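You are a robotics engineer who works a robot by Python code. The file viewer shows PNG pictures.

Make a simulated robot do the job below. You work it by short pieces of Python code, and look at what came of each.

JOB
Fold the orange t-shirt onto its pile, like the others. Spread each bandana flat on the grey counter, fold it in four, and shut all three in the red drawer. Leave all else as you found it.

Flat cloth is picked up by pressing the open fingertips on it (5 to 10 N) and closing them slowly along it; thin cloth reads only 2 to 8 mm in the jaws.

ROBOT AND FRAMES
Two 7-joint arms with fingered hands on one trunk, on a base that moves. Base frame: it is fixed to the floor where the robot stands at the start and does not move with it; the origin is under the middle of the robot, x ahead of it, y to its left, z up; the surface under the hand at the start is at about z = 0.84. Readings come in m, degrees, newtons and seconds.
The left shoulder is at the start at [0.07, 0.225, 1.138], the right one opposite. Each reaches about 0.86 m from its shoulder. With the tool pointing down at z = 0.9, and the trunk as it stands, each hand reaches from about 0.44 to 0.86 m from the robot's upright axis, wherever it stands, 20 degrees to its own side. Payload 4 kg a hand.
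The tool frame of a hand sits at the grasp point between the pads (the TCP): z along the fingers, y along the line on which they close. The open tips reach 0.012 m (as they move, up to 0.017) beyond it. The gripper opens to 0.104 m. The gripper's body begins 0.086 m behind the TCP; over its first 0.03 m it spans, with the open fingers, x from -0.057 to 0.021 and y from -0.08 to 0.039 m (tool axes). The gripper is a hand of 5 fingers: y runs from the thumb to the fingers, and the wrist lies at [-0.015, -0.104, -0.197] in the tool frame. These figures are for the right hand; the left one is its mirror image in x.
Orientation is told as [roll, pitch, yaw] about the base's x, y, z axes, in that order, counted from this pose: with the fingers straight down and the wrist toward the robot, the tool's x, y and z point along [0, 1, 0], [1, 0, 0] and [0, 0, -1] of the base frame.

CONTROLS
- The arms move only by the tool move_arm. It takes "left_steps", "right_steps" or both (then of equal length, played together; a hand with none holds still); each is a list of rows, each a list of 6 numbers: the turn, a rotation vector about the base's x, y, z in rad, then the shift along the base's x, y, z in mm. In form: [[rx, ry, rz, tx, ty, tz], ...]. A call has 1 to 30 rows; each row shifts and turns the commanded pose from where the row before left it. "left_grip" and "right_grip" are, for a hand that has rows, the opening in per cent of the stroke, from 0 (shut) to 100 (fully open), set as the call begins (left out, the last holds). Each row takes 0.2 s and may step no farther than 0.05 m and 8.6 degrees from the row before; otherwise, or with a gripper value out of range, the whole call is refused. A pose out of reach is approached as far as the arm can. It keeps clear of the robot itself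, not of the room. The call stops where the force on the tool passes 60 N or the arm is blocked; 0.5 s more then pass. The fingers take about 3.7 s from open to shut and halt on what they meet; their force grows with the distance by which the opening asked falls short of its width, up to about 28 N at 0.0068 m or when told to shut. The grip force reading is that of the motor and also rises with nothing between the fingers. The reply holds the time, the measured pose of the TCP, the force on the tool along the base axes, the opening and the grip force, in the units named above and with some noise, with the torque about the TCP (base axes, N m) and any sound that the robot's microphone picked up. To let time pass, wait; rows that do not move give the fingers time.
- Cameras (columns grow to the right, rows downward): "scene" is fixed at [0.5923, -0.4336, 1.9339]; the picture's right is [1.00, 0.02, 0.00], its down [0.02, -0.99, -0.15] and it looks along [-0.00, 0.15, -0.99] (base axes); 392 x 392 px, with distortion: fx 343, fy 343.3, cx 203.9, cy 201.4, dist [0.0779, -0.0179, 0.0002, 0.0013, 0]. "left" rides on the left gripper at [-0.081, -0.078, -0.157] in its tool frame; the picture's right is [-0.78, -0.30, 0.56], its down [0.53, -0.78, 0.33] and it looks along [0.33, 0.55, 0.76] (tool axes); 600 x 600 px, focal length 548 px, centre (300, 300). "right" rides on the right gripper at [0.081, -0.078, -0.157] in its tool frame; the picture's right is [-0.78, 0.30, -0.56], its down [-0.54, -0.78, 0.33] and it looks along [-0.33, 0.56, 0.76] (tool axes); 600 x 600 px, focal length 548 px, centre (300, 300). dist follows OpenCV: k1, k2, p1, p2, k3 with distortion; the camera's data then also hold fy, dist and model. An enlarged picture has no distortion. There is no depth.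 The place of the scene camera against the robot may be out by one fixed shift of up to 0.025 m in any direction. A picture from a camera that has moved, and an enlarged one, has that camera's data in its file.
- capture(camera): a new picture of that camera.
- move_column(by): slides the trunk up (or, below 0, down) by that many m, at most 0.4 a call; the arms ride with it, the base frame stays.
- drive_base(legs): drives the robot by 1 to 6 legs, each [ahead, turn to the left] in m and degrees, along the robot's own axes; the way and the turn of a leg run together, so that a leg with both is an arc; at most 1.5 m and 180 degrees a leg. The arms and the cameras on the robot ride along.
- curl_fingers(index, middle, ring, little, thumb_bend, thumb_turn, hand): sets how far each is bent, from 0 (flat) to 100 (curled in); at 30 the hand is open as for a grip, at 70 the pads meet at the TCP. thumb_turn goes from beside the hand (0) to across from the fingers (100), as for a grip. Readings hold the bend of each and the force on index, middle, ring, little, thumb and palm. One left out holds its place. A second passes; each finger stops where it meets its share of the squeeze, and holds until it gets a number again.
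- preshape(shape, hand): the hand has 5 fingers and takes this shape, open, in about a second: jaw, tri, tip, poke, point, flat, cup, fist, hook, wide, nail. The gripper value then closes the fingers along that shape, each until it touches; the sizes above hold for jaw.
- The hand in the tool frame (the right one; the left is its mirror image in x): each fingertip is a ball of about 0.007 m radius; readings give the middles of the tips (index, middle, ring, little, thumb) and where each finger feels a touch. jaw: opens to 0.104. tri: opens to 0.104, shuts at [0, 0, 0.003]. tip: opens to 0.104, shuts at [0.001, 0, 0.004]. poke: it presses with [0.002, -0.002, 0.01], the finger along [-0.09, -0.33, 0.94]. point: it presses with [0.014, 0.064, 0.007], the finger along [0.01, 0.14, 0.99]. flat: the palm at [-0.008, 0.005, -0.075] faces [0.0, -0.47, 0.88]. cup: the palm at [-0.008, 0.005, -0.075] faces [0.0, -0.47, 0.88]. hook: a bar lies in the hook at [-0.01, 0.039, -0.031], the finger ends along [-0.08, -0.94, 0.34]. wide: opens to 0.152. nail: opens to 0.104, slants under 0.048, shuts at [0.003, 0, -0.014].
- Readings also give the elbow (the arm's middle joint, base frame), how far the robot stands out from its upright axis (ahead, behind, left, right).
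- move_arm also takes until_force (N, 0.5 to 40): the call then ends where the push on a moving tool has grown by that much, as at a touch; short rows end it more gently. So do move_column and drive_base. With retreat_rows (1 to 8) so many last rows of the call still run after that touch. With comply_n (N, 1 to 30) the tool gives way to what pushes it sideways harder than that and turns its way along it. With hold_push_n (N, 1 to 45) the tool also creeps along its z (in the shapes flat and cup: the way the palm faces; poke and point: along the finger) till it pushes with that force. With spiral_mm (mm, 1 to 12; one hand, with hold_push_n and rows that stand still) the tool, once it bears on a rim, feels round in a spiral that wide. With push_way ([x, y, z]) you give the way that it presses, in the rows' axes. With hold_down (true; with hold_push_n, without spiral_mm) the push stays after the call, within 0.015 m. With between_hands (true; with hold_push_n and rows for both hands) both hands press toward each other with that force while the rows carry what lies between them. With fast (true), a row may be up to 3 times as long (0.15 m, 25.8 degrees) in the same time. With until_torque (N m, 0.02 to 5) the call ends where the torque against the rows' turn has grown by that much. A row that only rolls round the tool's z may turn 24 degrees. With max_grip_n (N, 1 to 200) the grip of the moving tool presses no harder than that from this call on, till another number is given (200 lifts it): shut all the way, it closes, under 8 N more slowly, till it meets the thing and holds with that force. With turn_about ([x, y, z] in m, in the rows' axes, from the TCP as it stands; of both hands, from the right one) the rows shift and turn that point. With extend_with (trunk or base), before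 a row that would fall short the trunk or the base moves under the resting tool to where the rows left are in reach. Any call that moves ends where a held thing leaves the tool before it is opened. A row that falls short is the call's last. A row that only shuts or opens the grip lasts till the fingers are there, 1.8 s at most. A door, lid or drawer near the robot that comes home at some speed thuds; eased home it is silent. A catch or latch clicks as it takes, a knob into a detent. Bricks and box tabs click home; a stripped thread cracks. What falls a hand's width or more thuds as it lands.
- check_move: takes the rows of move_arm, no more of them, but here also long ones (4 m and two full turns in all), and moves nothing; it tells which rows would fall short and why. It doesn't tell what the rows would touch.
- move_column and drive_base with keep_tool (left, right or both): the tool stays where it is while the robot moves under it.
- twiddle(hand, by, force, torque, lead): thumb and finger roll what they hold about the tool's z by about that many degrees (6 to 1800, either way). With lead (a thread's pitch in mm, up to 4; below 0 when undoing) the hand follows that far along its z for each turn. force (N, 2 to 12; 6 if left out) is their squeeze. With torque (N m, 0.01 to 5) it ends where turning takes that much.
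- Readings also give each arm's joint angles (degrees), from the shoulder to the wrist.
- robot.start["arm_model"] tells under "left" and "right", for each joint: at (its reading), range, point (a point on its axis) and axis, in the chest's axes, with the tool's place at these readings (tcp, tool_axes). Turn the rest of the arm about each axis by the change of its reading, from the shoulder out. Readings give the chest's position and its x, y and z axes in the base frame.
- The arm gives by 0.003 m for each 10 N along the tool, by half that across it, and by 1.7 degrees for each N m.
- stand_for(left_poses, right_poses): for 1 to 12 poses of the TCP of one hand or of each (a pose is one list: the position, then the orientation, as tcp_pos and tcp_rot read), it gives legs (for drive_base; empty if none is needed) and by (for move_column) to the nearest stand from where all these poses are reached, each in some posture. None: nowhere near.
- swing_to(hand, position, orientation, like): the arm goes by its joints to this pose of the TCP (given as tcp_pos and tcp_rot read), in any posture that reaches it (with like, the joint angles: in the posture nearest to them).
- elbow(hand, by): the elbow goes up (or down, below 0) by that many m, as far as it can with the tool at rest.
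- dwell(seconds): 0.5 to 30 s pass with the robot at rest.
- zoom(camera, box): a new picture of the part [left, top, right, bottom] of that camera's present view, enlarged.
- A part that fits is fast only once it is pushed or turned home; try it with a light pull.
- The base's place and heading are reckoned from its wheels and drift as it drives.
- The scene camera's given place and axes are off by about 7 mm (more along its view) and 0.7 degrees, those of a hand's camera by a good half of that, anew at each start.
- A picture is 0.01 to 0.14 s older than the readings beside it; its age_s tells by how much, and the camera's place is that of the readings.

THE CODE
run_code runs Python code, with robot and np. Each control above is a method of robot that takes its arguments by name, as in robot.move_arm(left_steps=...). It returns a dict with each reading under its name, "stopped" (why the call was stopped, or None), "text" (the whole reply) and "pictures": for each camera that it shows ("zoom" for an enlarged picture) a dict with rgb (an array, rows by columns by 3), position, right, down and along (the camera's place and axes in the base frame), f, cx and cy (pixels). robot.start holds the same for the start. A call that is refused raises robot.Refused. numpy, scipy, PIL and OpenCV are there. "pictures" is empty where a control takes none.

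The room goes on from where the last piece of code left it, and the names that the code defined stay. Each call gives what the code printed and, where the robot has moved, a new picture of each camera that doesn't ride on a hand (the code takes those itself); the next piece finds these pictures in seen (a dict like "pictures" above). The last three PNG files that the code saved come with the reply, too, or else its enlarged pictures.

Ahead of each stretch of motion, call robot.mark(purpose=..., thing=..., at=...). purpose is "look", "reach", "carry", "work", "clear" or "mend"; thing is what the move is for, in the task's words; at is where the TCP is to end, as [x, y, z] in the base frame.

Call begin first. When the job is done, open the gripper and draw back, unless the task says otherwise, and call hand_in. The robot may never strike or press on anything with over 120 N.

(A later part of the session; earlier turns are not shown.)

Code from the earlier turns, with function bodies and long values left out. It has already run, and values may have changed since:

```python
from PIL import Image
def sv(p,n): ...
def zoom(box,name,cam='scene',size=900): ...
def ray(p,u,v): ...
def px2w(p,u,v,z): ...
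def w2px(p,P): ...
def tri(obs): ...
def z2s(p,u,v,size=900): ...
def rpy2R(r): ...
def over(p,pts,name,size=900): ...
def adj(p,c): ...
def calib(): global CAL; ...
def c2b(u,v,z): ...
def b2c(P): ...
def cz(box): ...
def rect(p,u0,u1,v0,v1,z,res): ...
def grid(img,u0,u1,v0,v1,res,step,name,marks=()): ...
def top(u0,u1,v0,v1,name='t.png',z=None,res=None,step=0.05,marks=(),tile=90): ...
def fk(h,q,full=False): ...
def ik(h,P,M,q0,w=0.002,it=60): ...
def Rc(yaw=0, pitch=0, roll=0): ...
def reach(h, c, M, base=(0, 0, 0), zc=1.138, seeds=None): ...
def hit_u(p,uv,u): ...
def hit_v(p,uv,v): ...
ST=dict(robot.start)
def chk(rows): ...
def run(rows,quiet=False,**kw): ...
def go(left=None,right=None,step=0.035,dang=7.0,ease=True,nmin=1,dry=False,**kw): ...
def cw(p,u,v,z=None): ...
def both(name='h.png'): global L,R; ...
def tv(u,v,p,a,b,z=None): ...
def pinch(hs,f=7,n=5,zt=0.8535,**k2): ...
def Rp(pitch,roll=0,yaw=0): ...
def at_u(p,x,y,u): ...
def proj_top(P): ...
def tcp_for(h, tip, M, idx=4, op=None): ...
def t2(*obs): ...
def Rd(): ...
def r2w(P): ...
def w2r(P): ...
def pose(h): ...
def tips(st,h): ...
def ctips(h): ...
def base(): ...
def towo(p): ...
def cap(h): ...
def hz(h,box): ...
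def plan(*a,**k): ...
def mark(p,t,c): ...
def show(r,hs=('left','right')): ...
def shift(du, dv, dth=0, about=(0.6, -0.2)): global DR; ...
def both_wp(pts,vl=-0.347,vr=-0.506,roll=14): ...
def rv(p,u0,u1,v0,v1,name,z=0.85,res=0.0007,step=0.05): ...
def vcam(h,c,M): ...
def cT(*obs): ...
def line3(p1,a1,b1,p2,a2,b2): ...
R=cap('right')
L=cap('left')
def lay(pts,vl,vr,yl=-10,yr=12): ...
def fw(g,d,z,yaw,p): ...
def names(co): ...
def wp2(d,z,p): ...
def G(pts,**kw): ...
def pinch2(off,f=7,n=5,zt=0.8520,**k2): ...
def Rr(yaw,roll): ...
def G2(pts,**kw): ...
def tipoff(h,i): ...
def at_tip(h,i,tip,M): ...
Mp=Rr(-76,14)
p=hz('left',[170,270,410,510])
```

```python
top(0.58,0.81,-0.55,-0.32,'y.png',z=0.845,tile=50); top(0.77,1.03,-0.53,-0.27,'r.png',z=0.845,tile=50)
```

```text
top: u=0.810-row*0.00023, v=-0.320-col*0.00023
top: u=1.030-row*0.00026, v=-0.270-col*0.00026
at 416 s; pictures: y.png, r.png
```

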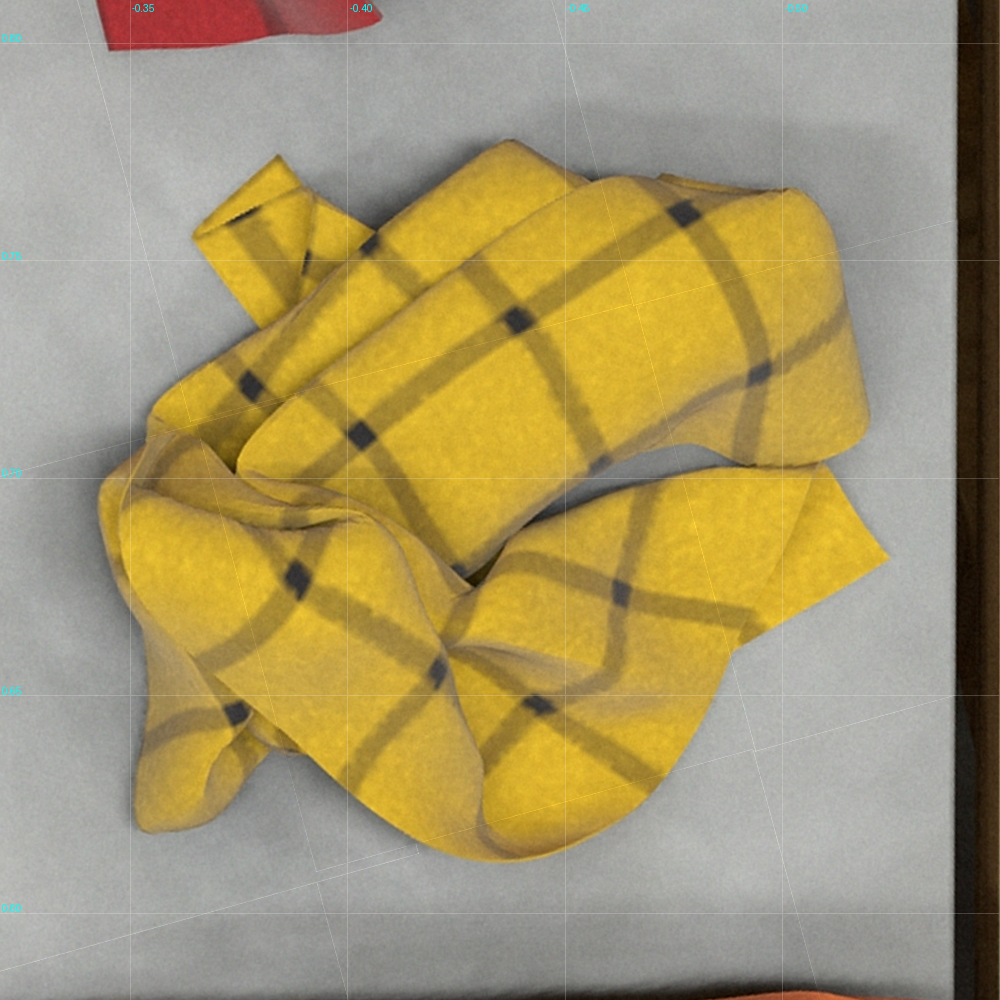

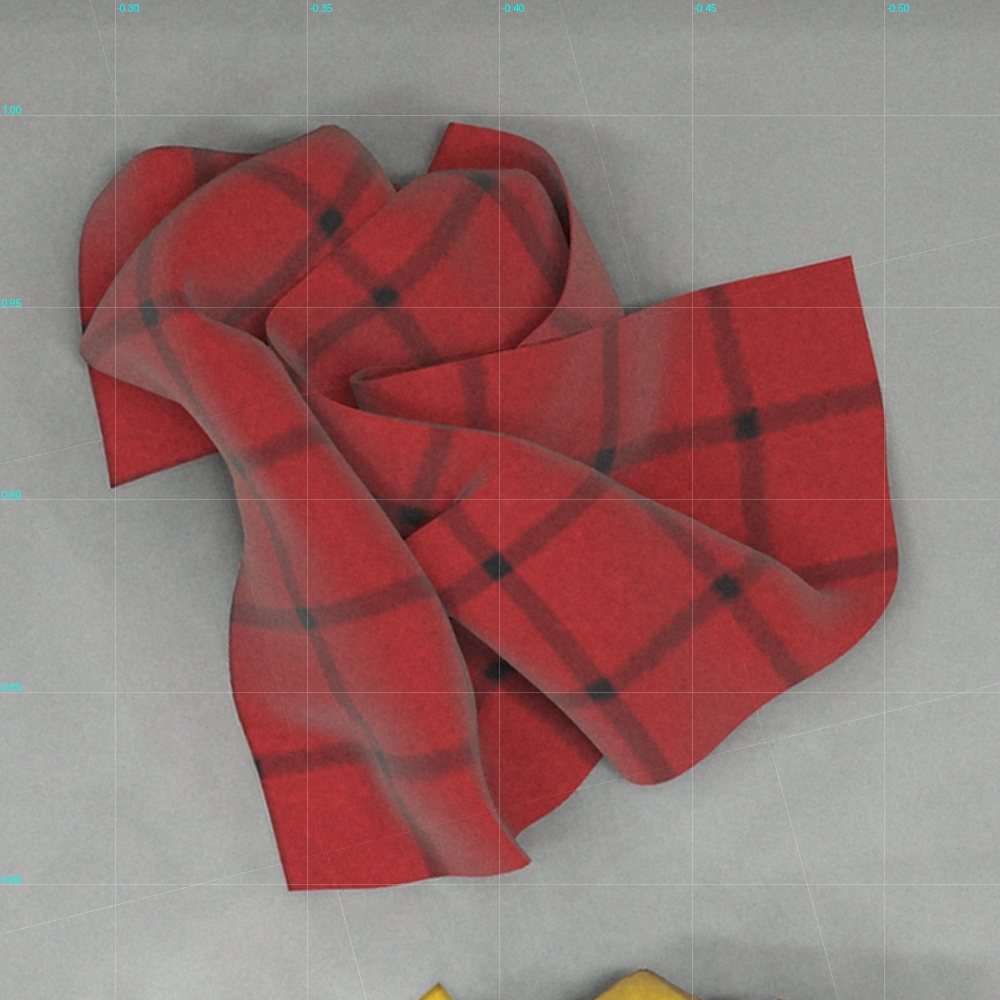

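```python
print(pose('left')[0],pose('right')[0],base(),ST['right_ft_force'])
c,M=pose('right')
mark('carry','blue bandana',(c[0]+0.05,c[1]-0.028,c[2]))
d=Rd().T@c2b(0.05,-0.028,0)*1000
show(robot.move_arm(right_steps=[[0,0,0,float(d[0]*k),float(d[1]*k),0] for k in(0.08,0.14,0.19,0.19,0.19,0.14,0.07)],hold_push_n=6,push_way=[0,0,-1]),['right'])
c,M=pose('right')
mark('clear','blue bandana',(0.53,0.0,0.98))
go(right=[((c[0]-0.002,c[1]-0.003,0.89),Rc(58,26)),((0.60,0.12,0.95),Rc(48,15)),((0.53,0.0,0.98),Rc(30,5))],
   left=[((0.475,0.42,0.93),Rc(-58,8)),((0.475,0.39,0.97),Rc(-35,5)),((0.48,0.36,0.99),Rc(-10,4))])
top(0.33,0.80,-0.05,0.42)
```

```text
[0.47578459 0.42692232 0.908     ] [0.59699969 0.21736949 0.8596    ] (-0.0113, -0.0242, 13.7) [-0.5, -1.6, 7.7]
R c [0.6465 0.1899 0.8603] rot [0.1, -28.1, 43.7] F [-2.1, 1.3, 5.9] op 0.0137 gf 0.0 elb [ 0.43 -0.24  1.06]
  t 418.3 chest z 1.1556 []
L c [0.4802 0.3592 0.9901] rot [-0.3, -4.0, -24.5] F [1.9, 1.3, 0.3] op 0.0571 gf 0.0 elb [0.09 0.53 1.16]
R c [ 5.31e-01 -7.00e-04  9.76e-01] rot [-0.1, -4.8, 15.8] F [0.6, 1.0, -2.0] op 0.0125 gf 0.0 elb [ 0.4  -0.38  1.18]
  t 422.1 chest z 1.1562 []
top: u=0.800-row*0.00047, v=0.420-col*0.00047
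at 422 s; pictures: scene, t.png
```

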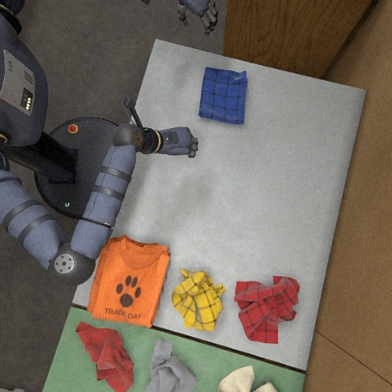

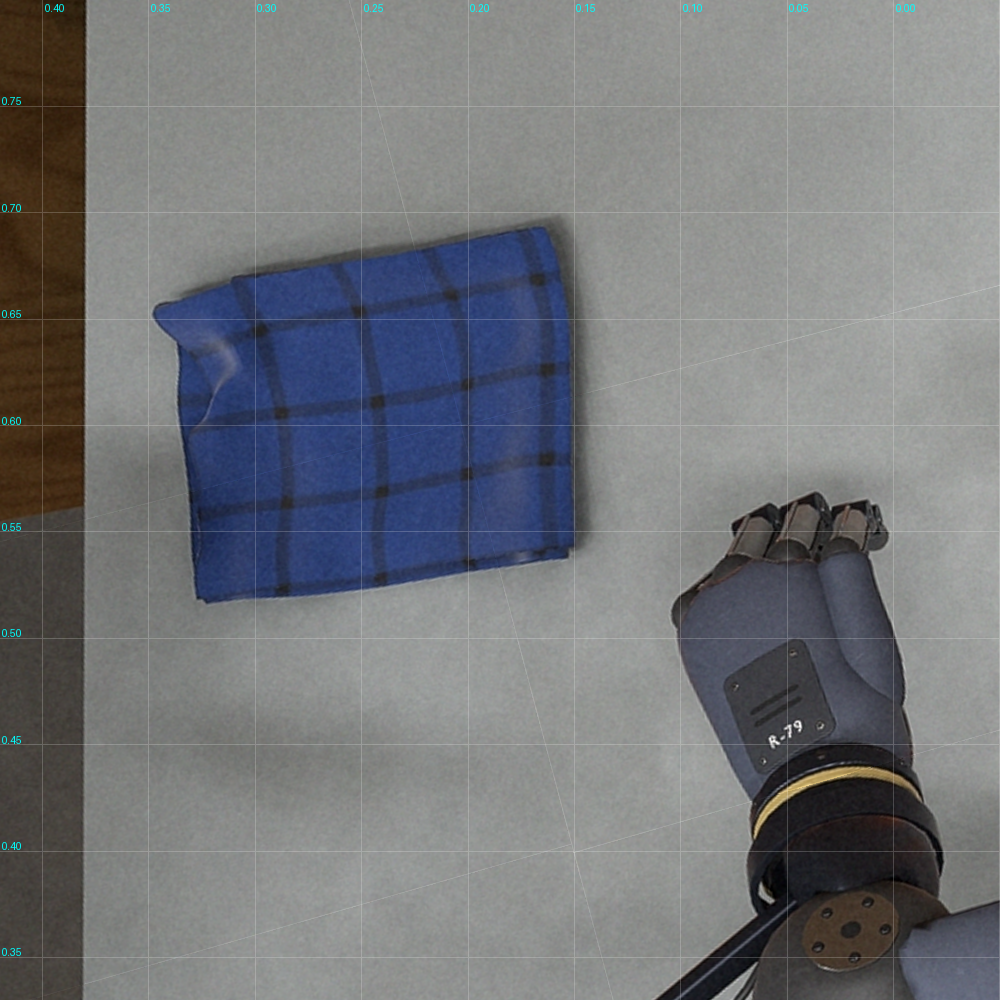

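```python
print(ST['left_joints'] if 'left_joints' in ST else [k for k in ST])
for b in[(0.035,-0.06,-30),(0.035,-0.065,-36),(0.035,-0.07,-42)]:
    for yaw in(5,-10,-45):
        print(b,yaw,reach('left',(0.826,-0.353,0.853),Rc(yaw,0),b,1.157))
    print('  R2',reach('right',(0.70,-0.22,0.853),Rc(0,0),b,1.157),reach('right',(0.66,-0.22,0.853),Rc(30,0),b,1.157))
```

```text
['stopped', 'text', 'clock', 'left_tcp_pos', 'left_tcp_rot', 'left_ft_force', 'left_wrist_torque', 'left_opening', 'left_grip_force', 'left_shape', 'left_bend', 'left_finger forces', 'left_fingertips', 'left_joint angles', 'left_elbow', 'right_tcp_pos', 'right_tcp_rot', 'right_ft_force', 'right_wrist_torque', 'right_opening', 'right_grip_force', 'right_shape', 'right_bend', 'right_finger forces', 'right_fingertips', 'right_joint angles', 'right_elbow', 'trunk travel left (down, up)', 'robot x, y, heading', 'stands out', 'chest position', 'chest axes', 'pictures', 'arm_model', "left joints allow a turn about the tool's z of", "right joints allow a turn about the tool's z of", 'stopped in row 4 (left hand)', 'left_mean force', 'right_mean force', 'left_touch', 'stopped in row 5 (left hand)', 'right_touch', 'right_still pressing with']
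(0.035, -0.06, -30) 5 (np.float64(0.0477), array([ 74.,  -4., -50.,  19.,  12., -66.,  61.]), array([ 0.46, -0.09,  1.08]))
(0.035, -0.06, -30) -10 (np.float64(0.0362), array([ 74.,  -2., -53.,  19.,  22., -58.,  45.]), array([ 0.47, -0.08,  1.08]))
(0.035, -0.06, -30) -45 (np.float64(0.0405), array([ 74.,   4., -55.,  21.,  53., -49.,  -2.]), array([ 0.49, -0.06,  1.07]))
  R2 (np.float64(0.0), array([ 68., -21., -58.,  34.,  33., -57.,  21.]), array([ 0.3 , -0.32,  1.05])) (np.float64(0.0), array([ 64., -11., -57.,  47.,  54., -61., -14.]), array([ 0.28, -0.37,  1.03]))
(0.035, -0.065, -36) 5 (np.float64(0.0211), array([ 74.,   2., -48.,  19.,  13., -66.,  60.]), array([ 0.48, -0.11,  1.08]))
(0.035, -0.065, -36) -10 (np.float64(0.0075), array([ 73.,   5., -45.,  21.,  19., -59.,  43.]), array([ 0.49, -0.1 ,  1.07]))
(0.035, -0.065, -36) -45 (np.float64(0.01), array([ 74.,  11., -52.,  20.,  54., -50.,  -5.]), array([ 0.51, -0.07,  1.08]))
  R2 (np.float64(0.0489), array([ 75., -21., -87.,  33.,  58., -50.,  30.]), array([ 0.28, -0.35,  1.08])) (np.float64(0.0001), array([ 73., -21., -74.,  32.,  74., -52., -19.]), array([ 0.27, -0.35,  1.07]))
(0.035, -0.07, -42) 5 (np.float64(0.0003), array([ 72.,  10., -43.,  24.,  13., -68.,  60.]), array([ 0.5 , -0.13,  1.07]))
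(0.035, -0.07, -42) -10 (np.float64(0.0001), array([ 68.,  17., -43.,  35.,  20., -65.,  45.]), array([ 0.52, -0.09,  1.05]))
(0.035, -0.07, -42) -45 (np.float64(0.0003), array([ 67.,  22., -42.,  34.,  47., -55.,  -1.]), array([ 0.53, -0.06,  1.05]))
  R2 (np.float64(0.0893), array([ 71., -21., -78.,  42.,  44., -52.,  32.]), array([ 0.24, -0.37,  1.06])) (np.float64(0.046), array([ 75., -21., -88.,  36.,  84., -46., -13.]), array([ 0.24, -0.38,  1.08]))
at 422 s; pictures: none, as the robot has not moved
```

```python
mark('reach','red bandana',(0.826,-0.353,0.853))
show(robot.drive_base(legs=[[0,-56],[0.06,0]])); print(base())
both(); top(0.55,1.05,-0.60,-0.10)
```

```text
L c [ 0.6281 -0.2472  0.9911] rot [-0.3, -4.0, -79.8] F [0.1, -0.8, -0.7] op 0.0571 gf 0.0 elb [0.55 0.17 1.16]
R c [ 0.3615 -0.494   0.9766] rot [-0.1, -4.8, -39.5] F [-0.1, 0.8, 1.1] op 0.0125 gf 0.0 elb [-0.03 -0.61  1.18]
  t 426.2 chest z 1.1562 []
(0.0366, -0.0622, -41.9)
top: u=1.050-row*0.00050, v=-0.100-col*0.00050
at 426 s; pictures: scene, h.png, t.png
```

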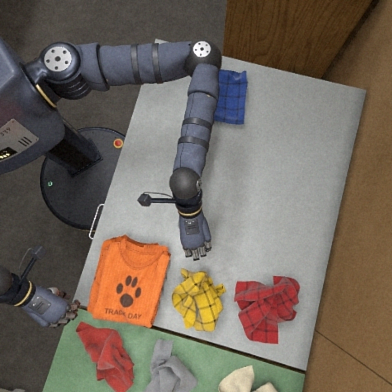

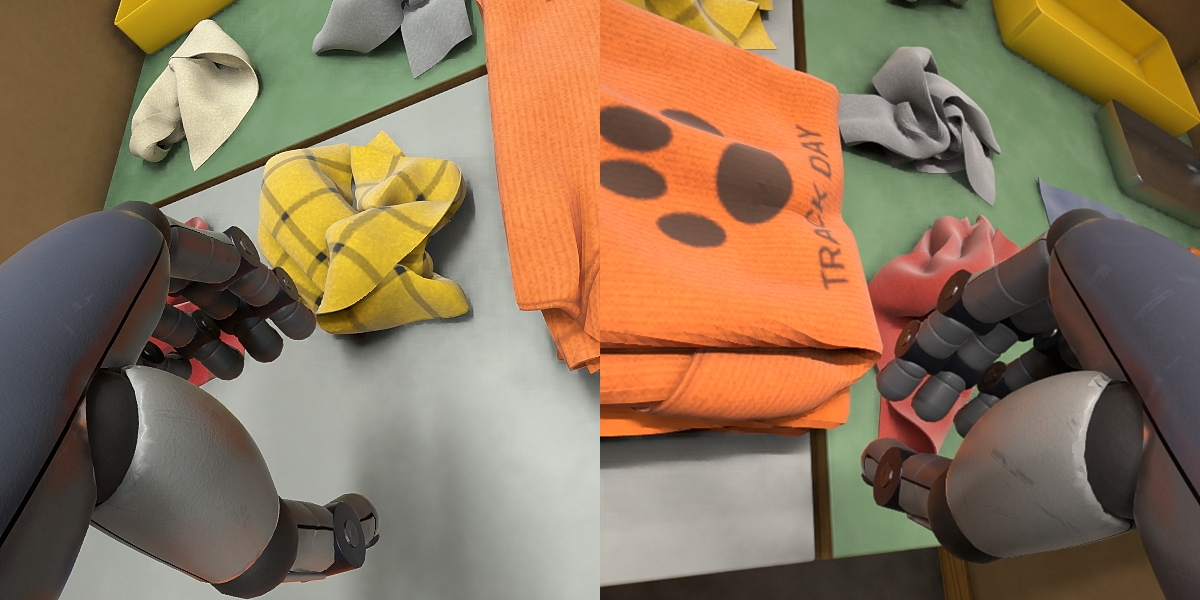

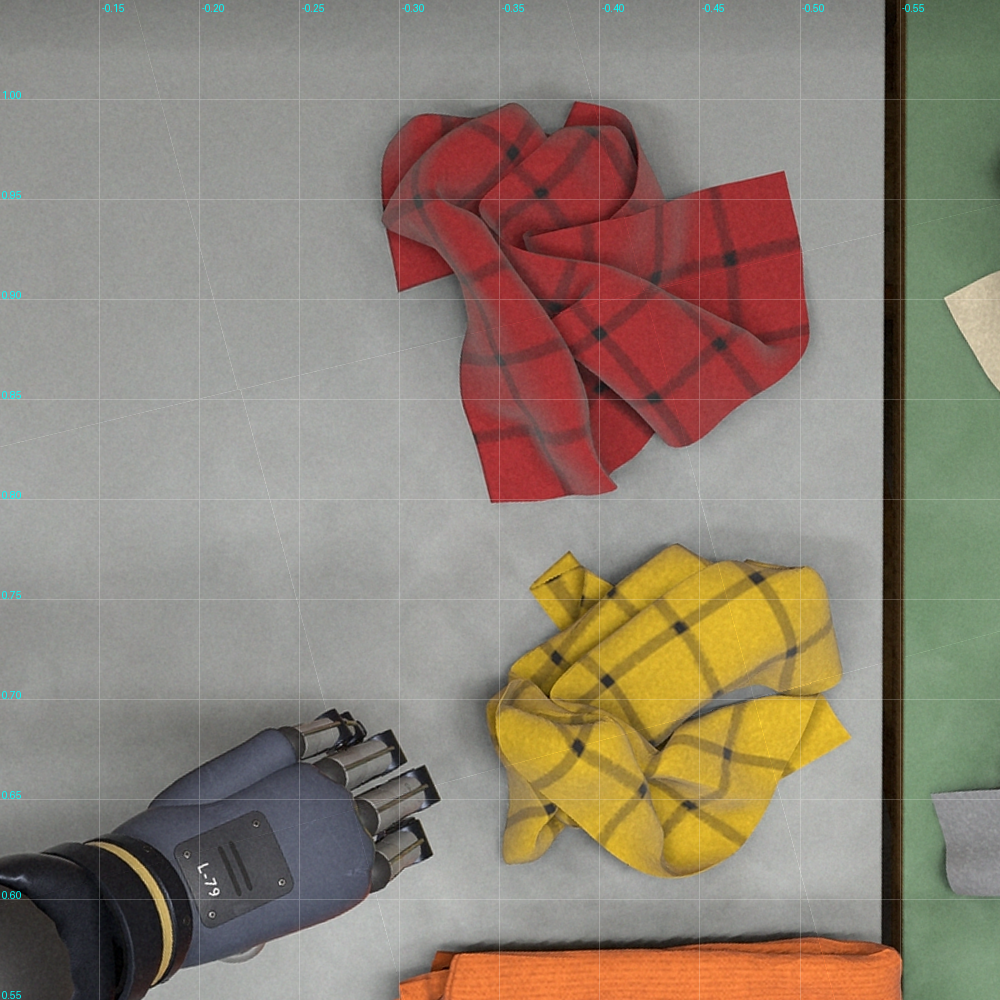

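```python
print(cw(L,383,131),'(0.681,-0.524)',cw(L,416,77),'(0.653,-0.566)',cw(L,194,170),'(0.901,-0.572)',cw(R,175,48),cw(R,213,560,0.84),'(0.321,-0.543)')
YL=hz('left',[245,115,485,355]); Image.fromarray(YL['rgb']).resize((1000,1000),Image.LANCZOS).save('z.png')
```

```text
[ 0.6848 -0.5131  0.843 ] (0.681,-0.524) [ 0.6566 -0.5562  0.843 ] (0.653,-0.566) [ 0.9099 -0.5605  0.843 ] (0.901,-0.572) [ 0.6869 -0.5097  0.843 ] [ 0.3214 -0.5286  0.84  ] (0.321,-0.543)
at 426 s; pictures: z.png
```

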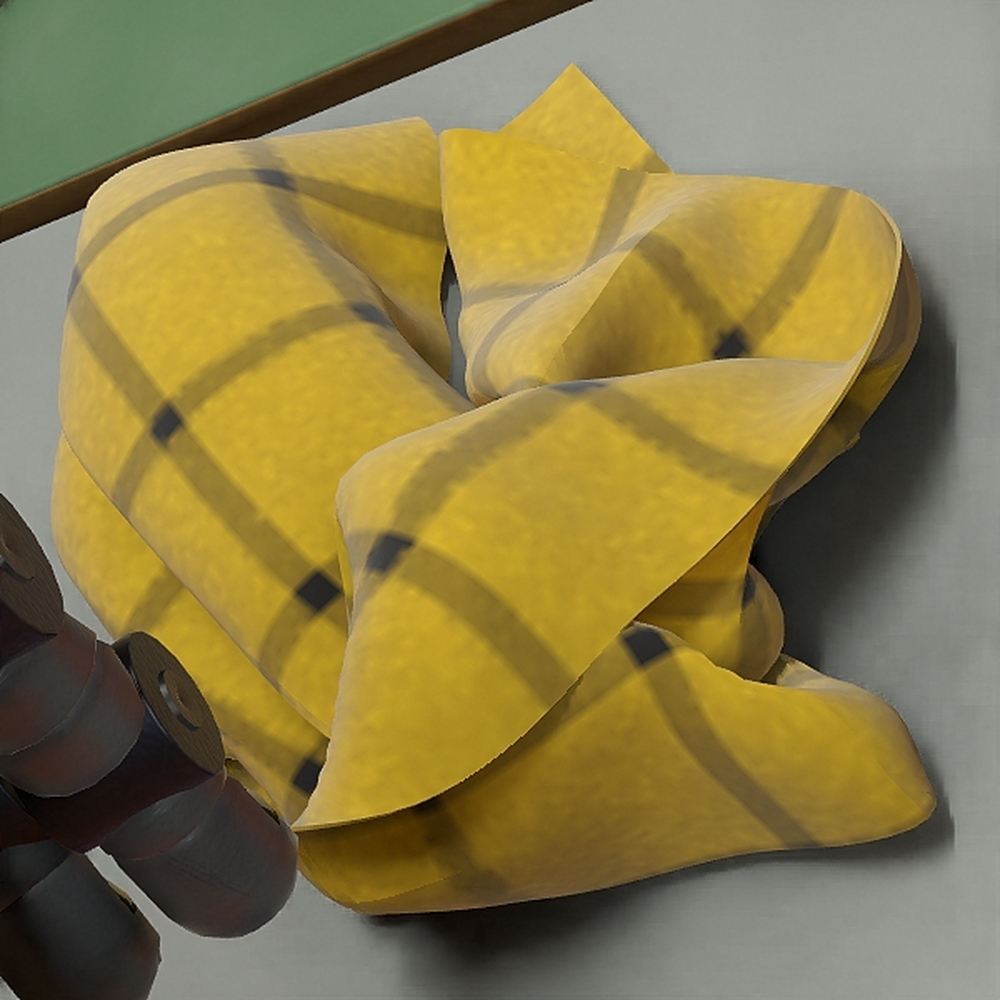

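```python
shift(-0.003,-0.012)
go(left=[((0.73,-0.285,0.97),Rc(-35,3)),((0.80,-0.325,0.915),Rc(-8,0))],left_grip=32)
both(); RZ=hz('left',[280,130,600,450]); Image.fromarray(RZ['rgb']).resize((1000,1000),Image.LANCZOS).save('z.png')
```

```text
L c [ 0.8008 -0.326   0.9149] rot [0.0, 0.0, -22.3] F [-0.5, -0.4, 0.3] op 0.0317 gf 0.2 elb [ 0.56 -0.02  1.14]
  t 429.3 chest z 1.1571 []
at 429 s; pictures: scene, h.png, z.png
```

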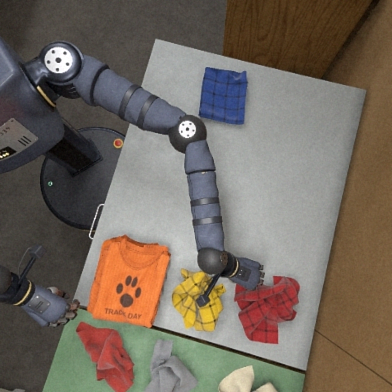

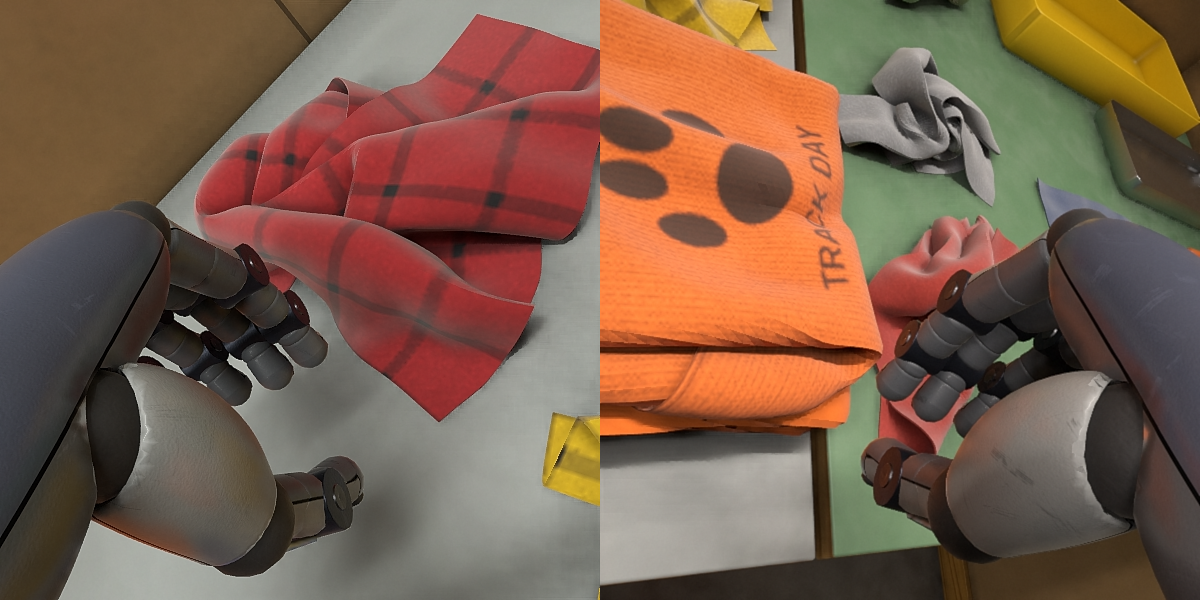

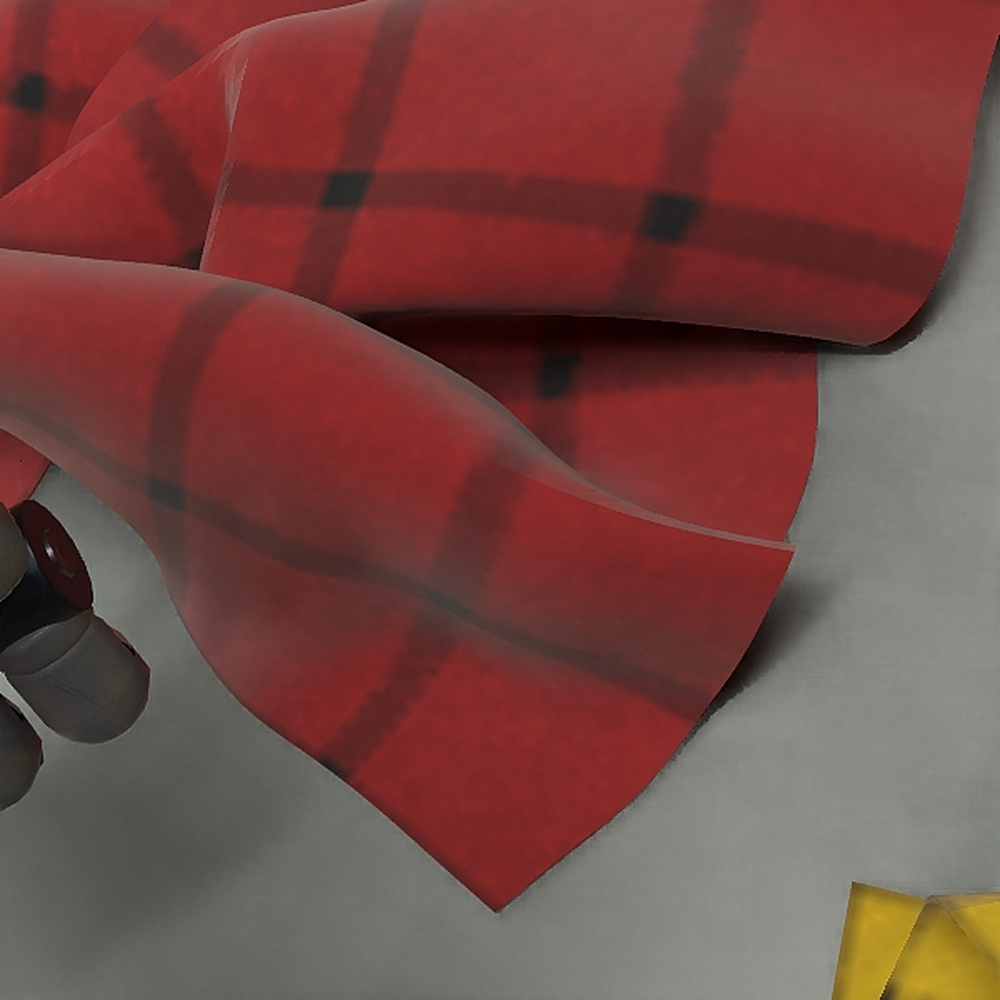

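```python
for x,y in[(497,910),(335,770),(245,705),(185,610),(630,800),(700,722)]: print(cw(RZ,x*.6,y*.6))
print(cw(L,476,15),tv(0.806,-0.408,RZ,795*.6,548*.6,0.845),tv(0.8683,-0.350,RZ,165*.6,492*.6,0.845),tv(0.8337,-0.368,RZ,440*.6,600*.6,0.845))
for yaw in(12,6,0):
    go(left=[((0.826,-0.35,0.885),Rc(yaw,0)),((0.827,-0.351,0.853),Rc(yaw,0))],dry=True)
```

```text
[ 0.7965 -0.3457  0.843 ]
[ 0.8281 -0.3371  0.843 ]
[ 0.8464 -0.3305  0.843 ]
[ 0.8673 -0.3303  0.843 ]
[ 0.7978 -0.3693  0.843 ]
[ 0.8006 -0.3829  0.843 ]
[ 0.9639 -0.4887  0.843 ] (array([ 0.8042, -0.4061,  0.8612]), 0.0) (array([ 0.8626, -0.3474,  0.8776]), 0.0006) (array([ 0.832 , -0.3669,  0.8565]), 0.0002)
6 rows every row is in reach
left fingertips at the last pose, as now bent (base frame): [[0.754, -0.545, 0.849], [0.754, -0.528, 0.849], [0.757, -0.512, 0.852], [0.758, -0.498, 0.865], [0.707, -0.538, 0.85]]
5 rows every row is in reach
left fingertips at the last pose, as now bent (base frame): [[0.753, -0.548, 0.849], [0.755, -0.531, 0.849], [0.76, -0.514, 0.852], [0.763, -0.501, 0.865], [0.707, -0.535, 0.85]]
5 rows every row is in reach
left fingertips at the last pose, as now bent (base frame): [[0.752, -0.55, 0.849], [0.756, -0.534, 0.849], [0.762, -0.518, 0.852], [0.766, -0.504, 0.865], [0.708, -0.533, 0.85]]
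at 429 s; pictures: scene
```

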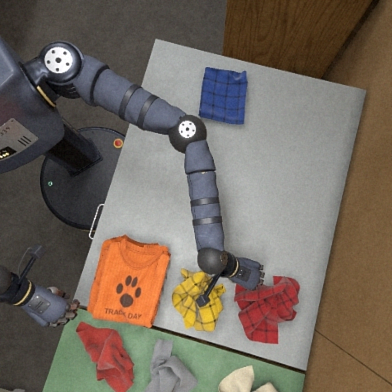

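```python
go(left=[((0.823,-0.346,0.89),Rc(10,0)),((0.8255,-0.349,0.865),Rc(12,0))],step=0.02,left_grip=30)
pinch2({'left':(0,0)},f=7.5)
mark('carry','red bandana',(0.52,0.06,0.92))
go(left=[((0.815,-0.33,0.885),Rc(10,2)),((0.78,-0.22,0.915),Rc(0,4))],step=0.025)
both(); top(0.55,1.05,-0.55,-0.05)
```

```text
L c [ 0.8255 -0.3499  0.8651] rot [0.0, 0.1, -2.3] F [0.4, -0.8, 1.8] op 0.0305 gf 0.2 elb [ 0.51 -0.13  1.11]
  t 431.0 chest z 1.1571 []
L c [ 0.8258 -0.3496  0.8525] rot [-0.1, -0.1, -2.3] F [0.5, 0.3, 4.6] op 0.0305 gf 0.0 elb [ 0.5  -0.14  1.1 ]
  t 432.3 chest z 1.1572 []
L c [ 0.8258 -0.3494  0.8521] rot [-0.1, -0.1, -2.3] F [0.5, 1.4, 6.5] op 0.0331 gf 0.0 elb [ 0.5  -0.14  1.1 ]
  t 433.4 chest z 1.1571 []
L c [ 0.8252 -0.3495  0.8522] rot [0.0, -0.1, -2.3] F [-0.9, 1.9, 7.7] op 0.0 gf 27.7 elb [ 0.5  -0.14  1.1 ]
  t 436.6 chest z 1.1571 []
L c [ 0.78   -0.2196  0.9102] rot [0.2, -3.8, -14.4] F [1.2, -1.2, 0.4] op 0.0 gf 28.6 elb [0.56 0.09 1.13]
  t 438.8 chest z 1.1578 []
top: u=1.050-row*0.00050, v=-0.050-col*0.00050
at 439 s; pictures: scene, h.png, t.png
```

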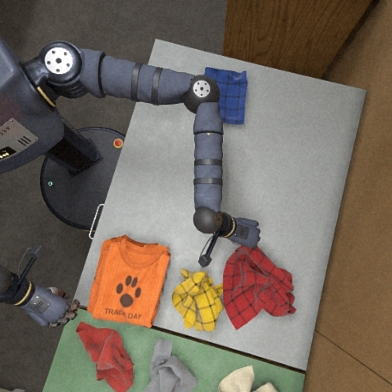

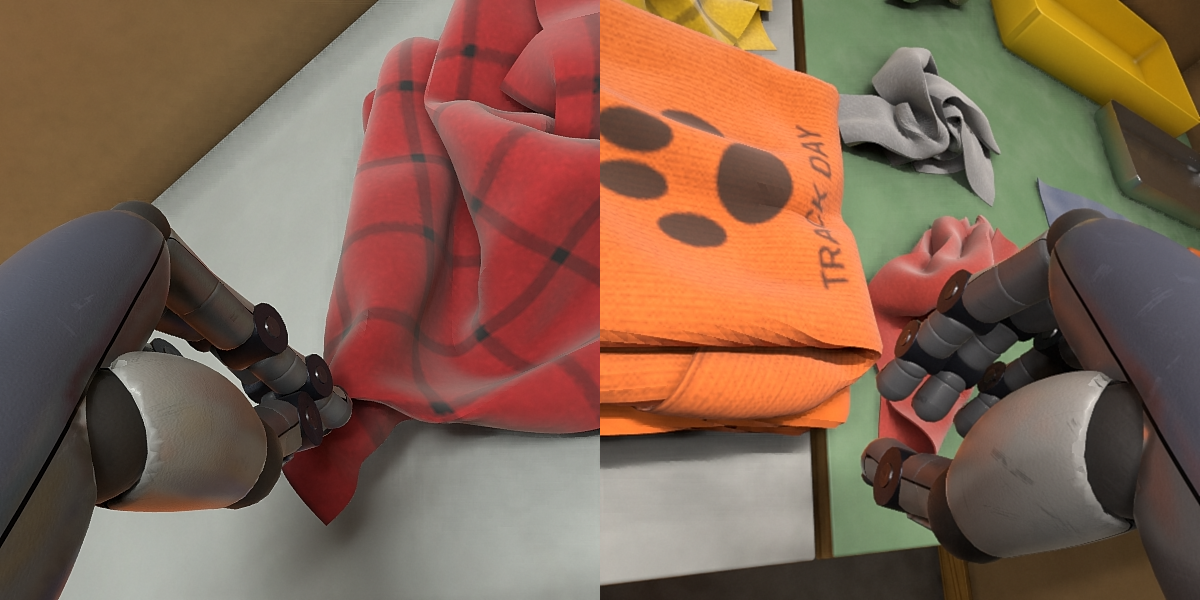

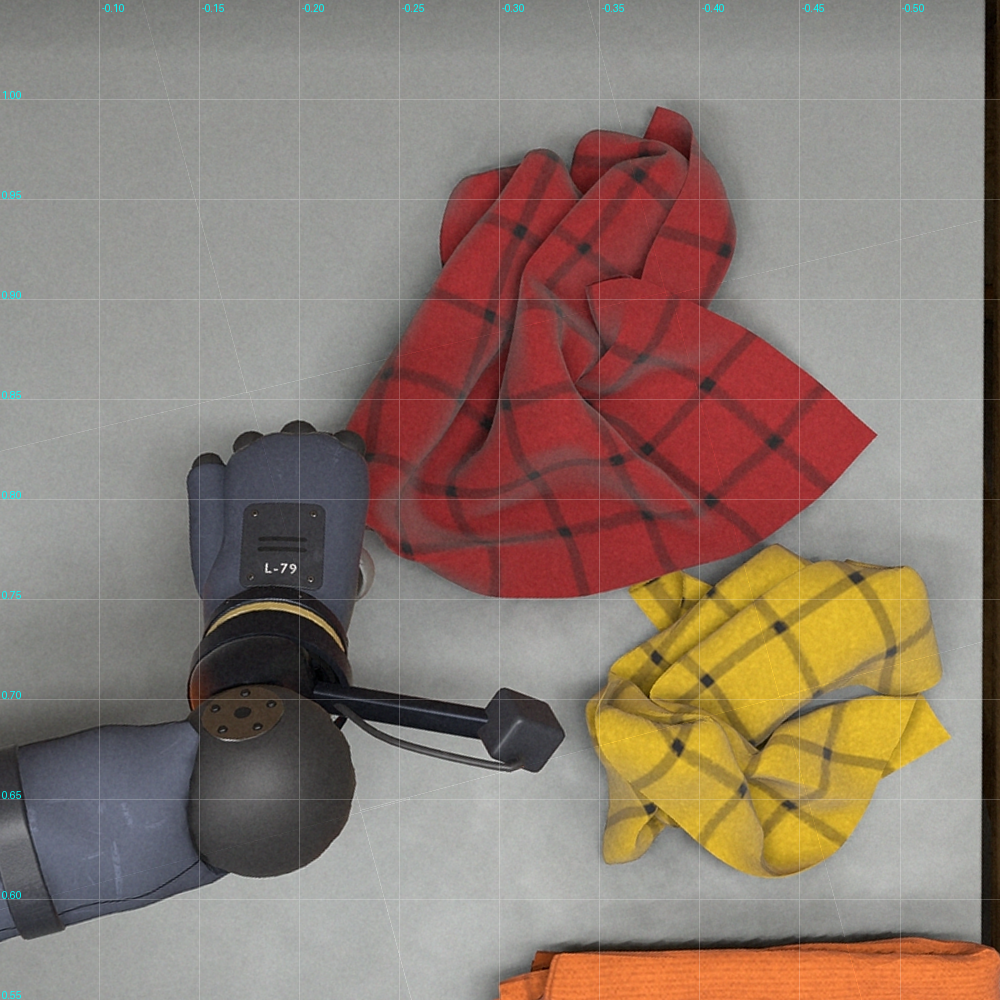

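```python
go(left=[((0.785,-0.08,0.92),Rc(-8,4)),((0.735,0.03,0.925),Rc(-15,4)),((0.62,0.055,0.925),Rc(-20,4)),((0.53,0.05,0.925),Rc(-22,4))],step=0.03)
top(0.40,1.0,-0.40,0.25)
```

```text
L c [0.5643 0.0535 0.9246] rot [-0.4, -3.8, -35.6] F [0.2, 0.1, 0.0] op 0.0 gf 27.5 elb [0.3  0.37 1.18]
  t 442.9 chest z 1.1568 ['left hand out of reach, approached as far as the arm can: row 17 (row 17: joint 4 at its end (1 is at the shoulder); short by 0.023 m and 0.0 degrees)']
top: u=1.000-row*0.00065, v=0.250-col*0.00065
at 444 s; pictures: scene, t.png
```

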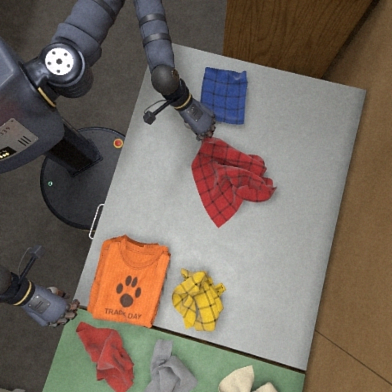

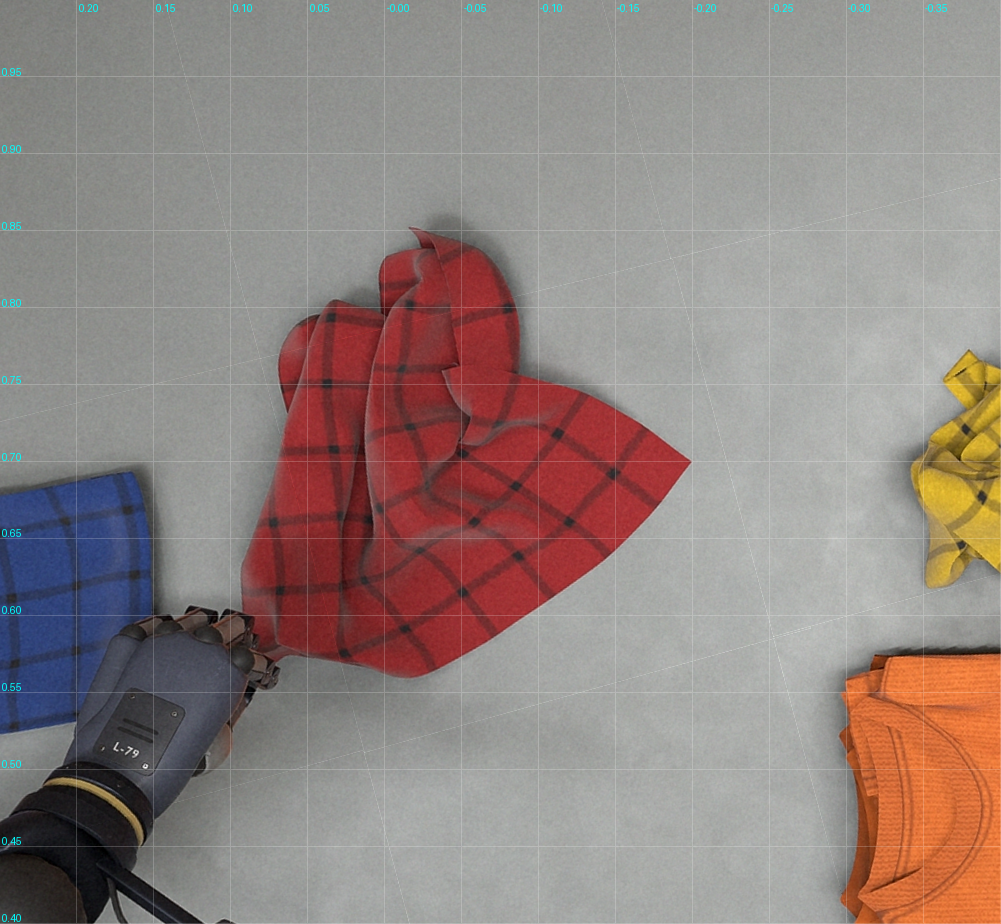

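```python
mark('reach','red bandana',(0.685,-0.175,0.853))
show(robot.drive_base(legs=[[-0.045,39]],keep_tool='left')); print(base())
both(); top(0.40,1.0,-0.40,0.25)
```

```text
L c [0.5645 0.0495 0.9253] rot [-0.1, -3.8, -36.0] F [0.9, 0.1, -0.3] op 0.0 gf 2.7 elb [0.32 0.38 1.14]
R c [ 0.5156 -0.1925  0.9757] rot [-0.2, -4.8, -1.0] F [1.4, -2.4, -0.4] op 0.0125 gf 0.0 elb [ 0.28 -0.52  1.17]
  t 450.0 chest z 1.1576 []
(-0.01, -0.0582, -3.3)
top: u=1.000-row*0.00065, v=0.250-col*0.00065
at 450 s; pictures: scene, h.png, t.png
```

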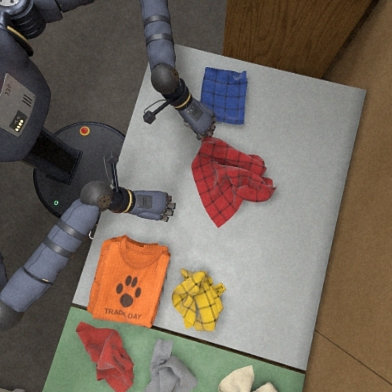

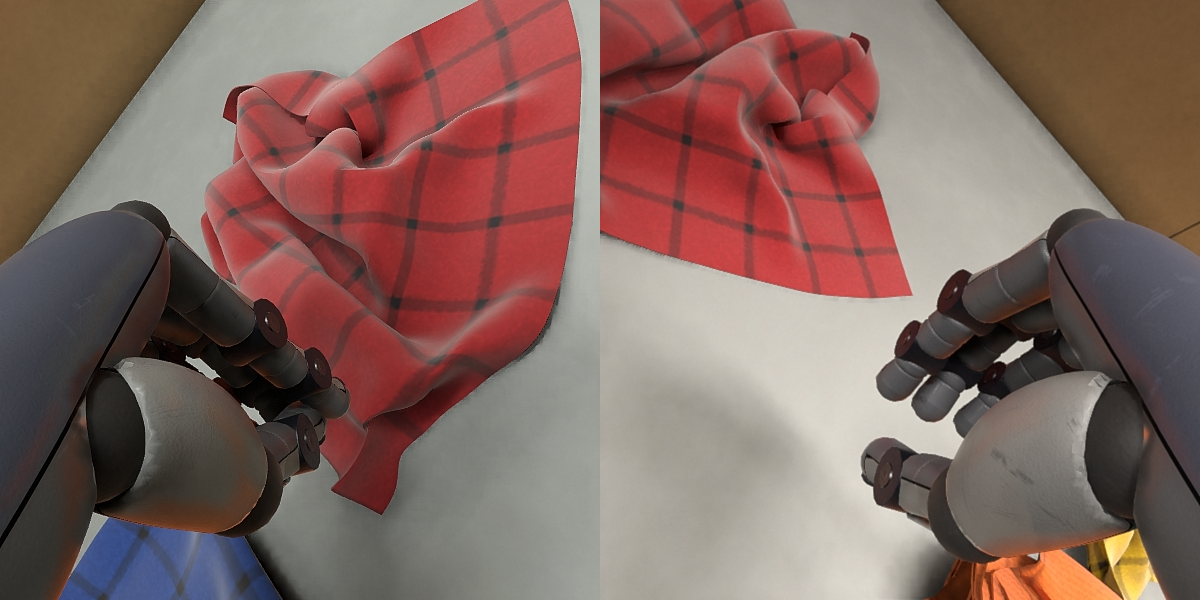

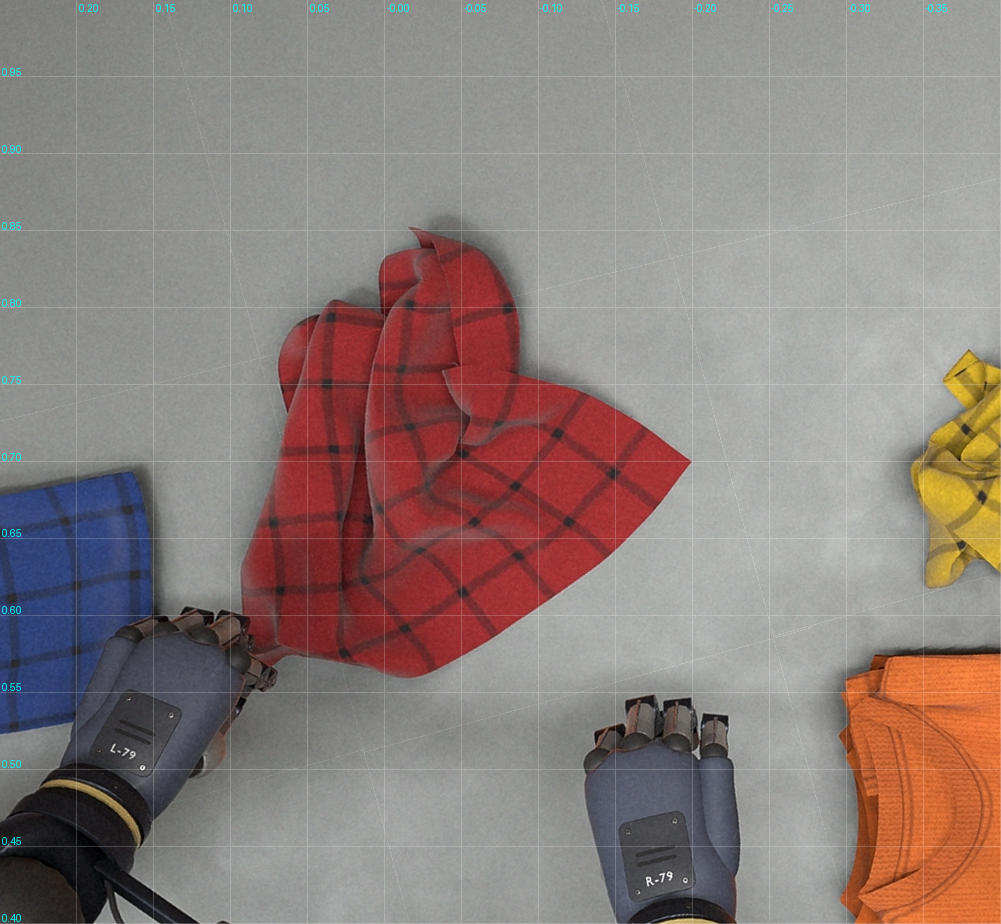

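```python
print(ST['left_finger forces'],ST['left_bend'],ST['left_fingertips'])
print(cw(R,311,295),'(0.700,-0.199)',cw(R,259,253),'(0.6915,-0.149)',cw(L,496,222),'(0.615,-0.052)',cw(L,503,35),'(0.6915,-0.149)')
p=hz('left',[230,330,450,550]); Image.fromarray(p['rgb']).resize((900,900),Image.LANCZOS).save('z.png')
```

```text
[0.0, 0.1, 0.0, 0.0, 0.0, 0.0] [70.0, 70.0, 71.0, 71.0, 67.0, 100.0] [[-0.0075, 0.0015, 0.0042], [0.0119, 0.0051, 0.0045], [0.0279, 0.0036, -0.0003], [0.0432, 0.0056, -0.012], [0.0039, -0.0026, 0.0]]
[ 0.6929 -0.2067  0.843 ] (0.700,-0.199) [ 0.6857 -0.1574  0.843 ] (0.6915,-0.149) [ 0.609  -0.0605  0.843 ] (0.615,-0.052) [ 0.6854 -0.1566  0.843 ] (0.6915,-0.149)
at 450 s; pictures: z.png
```

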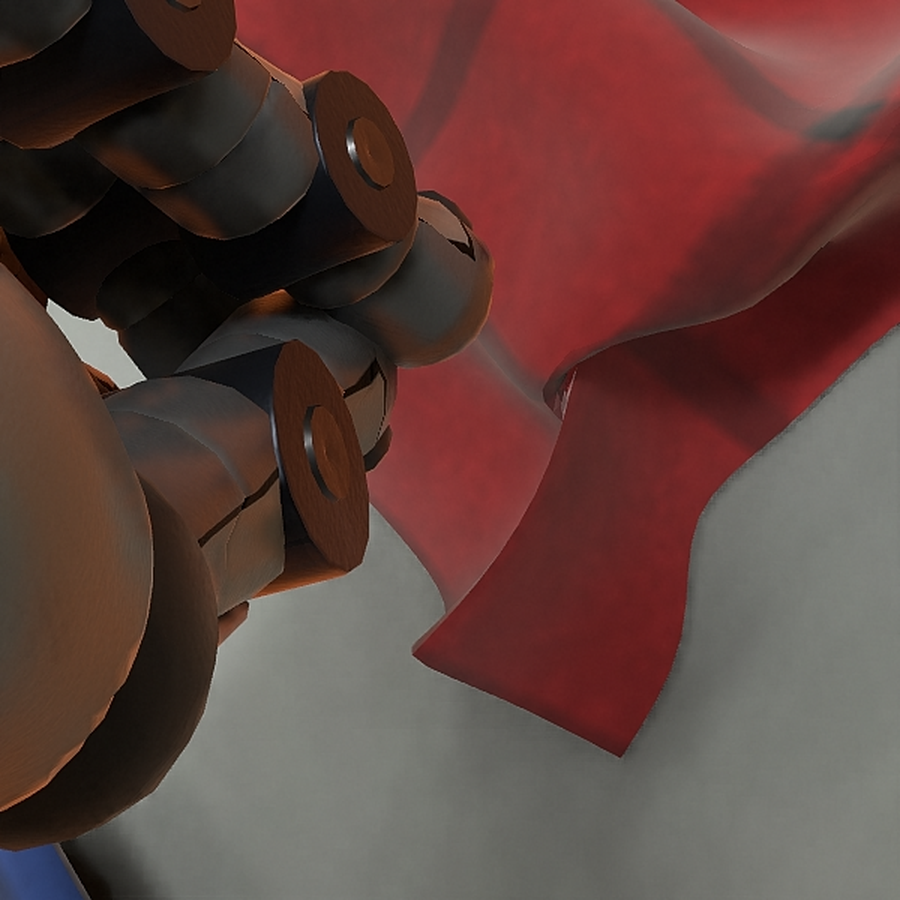

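```python
shift(0.0065,0.008); L0=None
both(); L0=L
mark('mend','red bandana',(0.51,0.09,0.93))
go(left=[((0.535,0.08,0.93),Rc(-22,3)),((0.50,0.10,0.93),Rc(-25,2))],right=[((0.62,-0.18,0.94),Rc(25,2)),((0.675,-0.178,0.895),Rc(35,0))],left_grip=36,right_grip=36)
both(); top(0.48,0.70,-0.06,0.16,tile=50)
```

```text
L c [0.5007 0.1    0.93  ] rot [-0.1, -2.1, -39.3] F [0.8, 0.2, -0.7] op 0.0374 gf 0.1 elb [0.27 0.44 1.14]
R c [ 0.6752 -0.1774  0.8949] rot [0.1, 0.0, 20.9] F [0.7, -0.4, -2.0] op 0.036 gf 0.0 elb [ 0.35 -0.43  1.13]
  t 451.9 chest z 1.1578 []
top: u=0.700-row*0.00022, v=0.160-col*0.00022
at 452 s; pictures: scene, h.png, t.png
```

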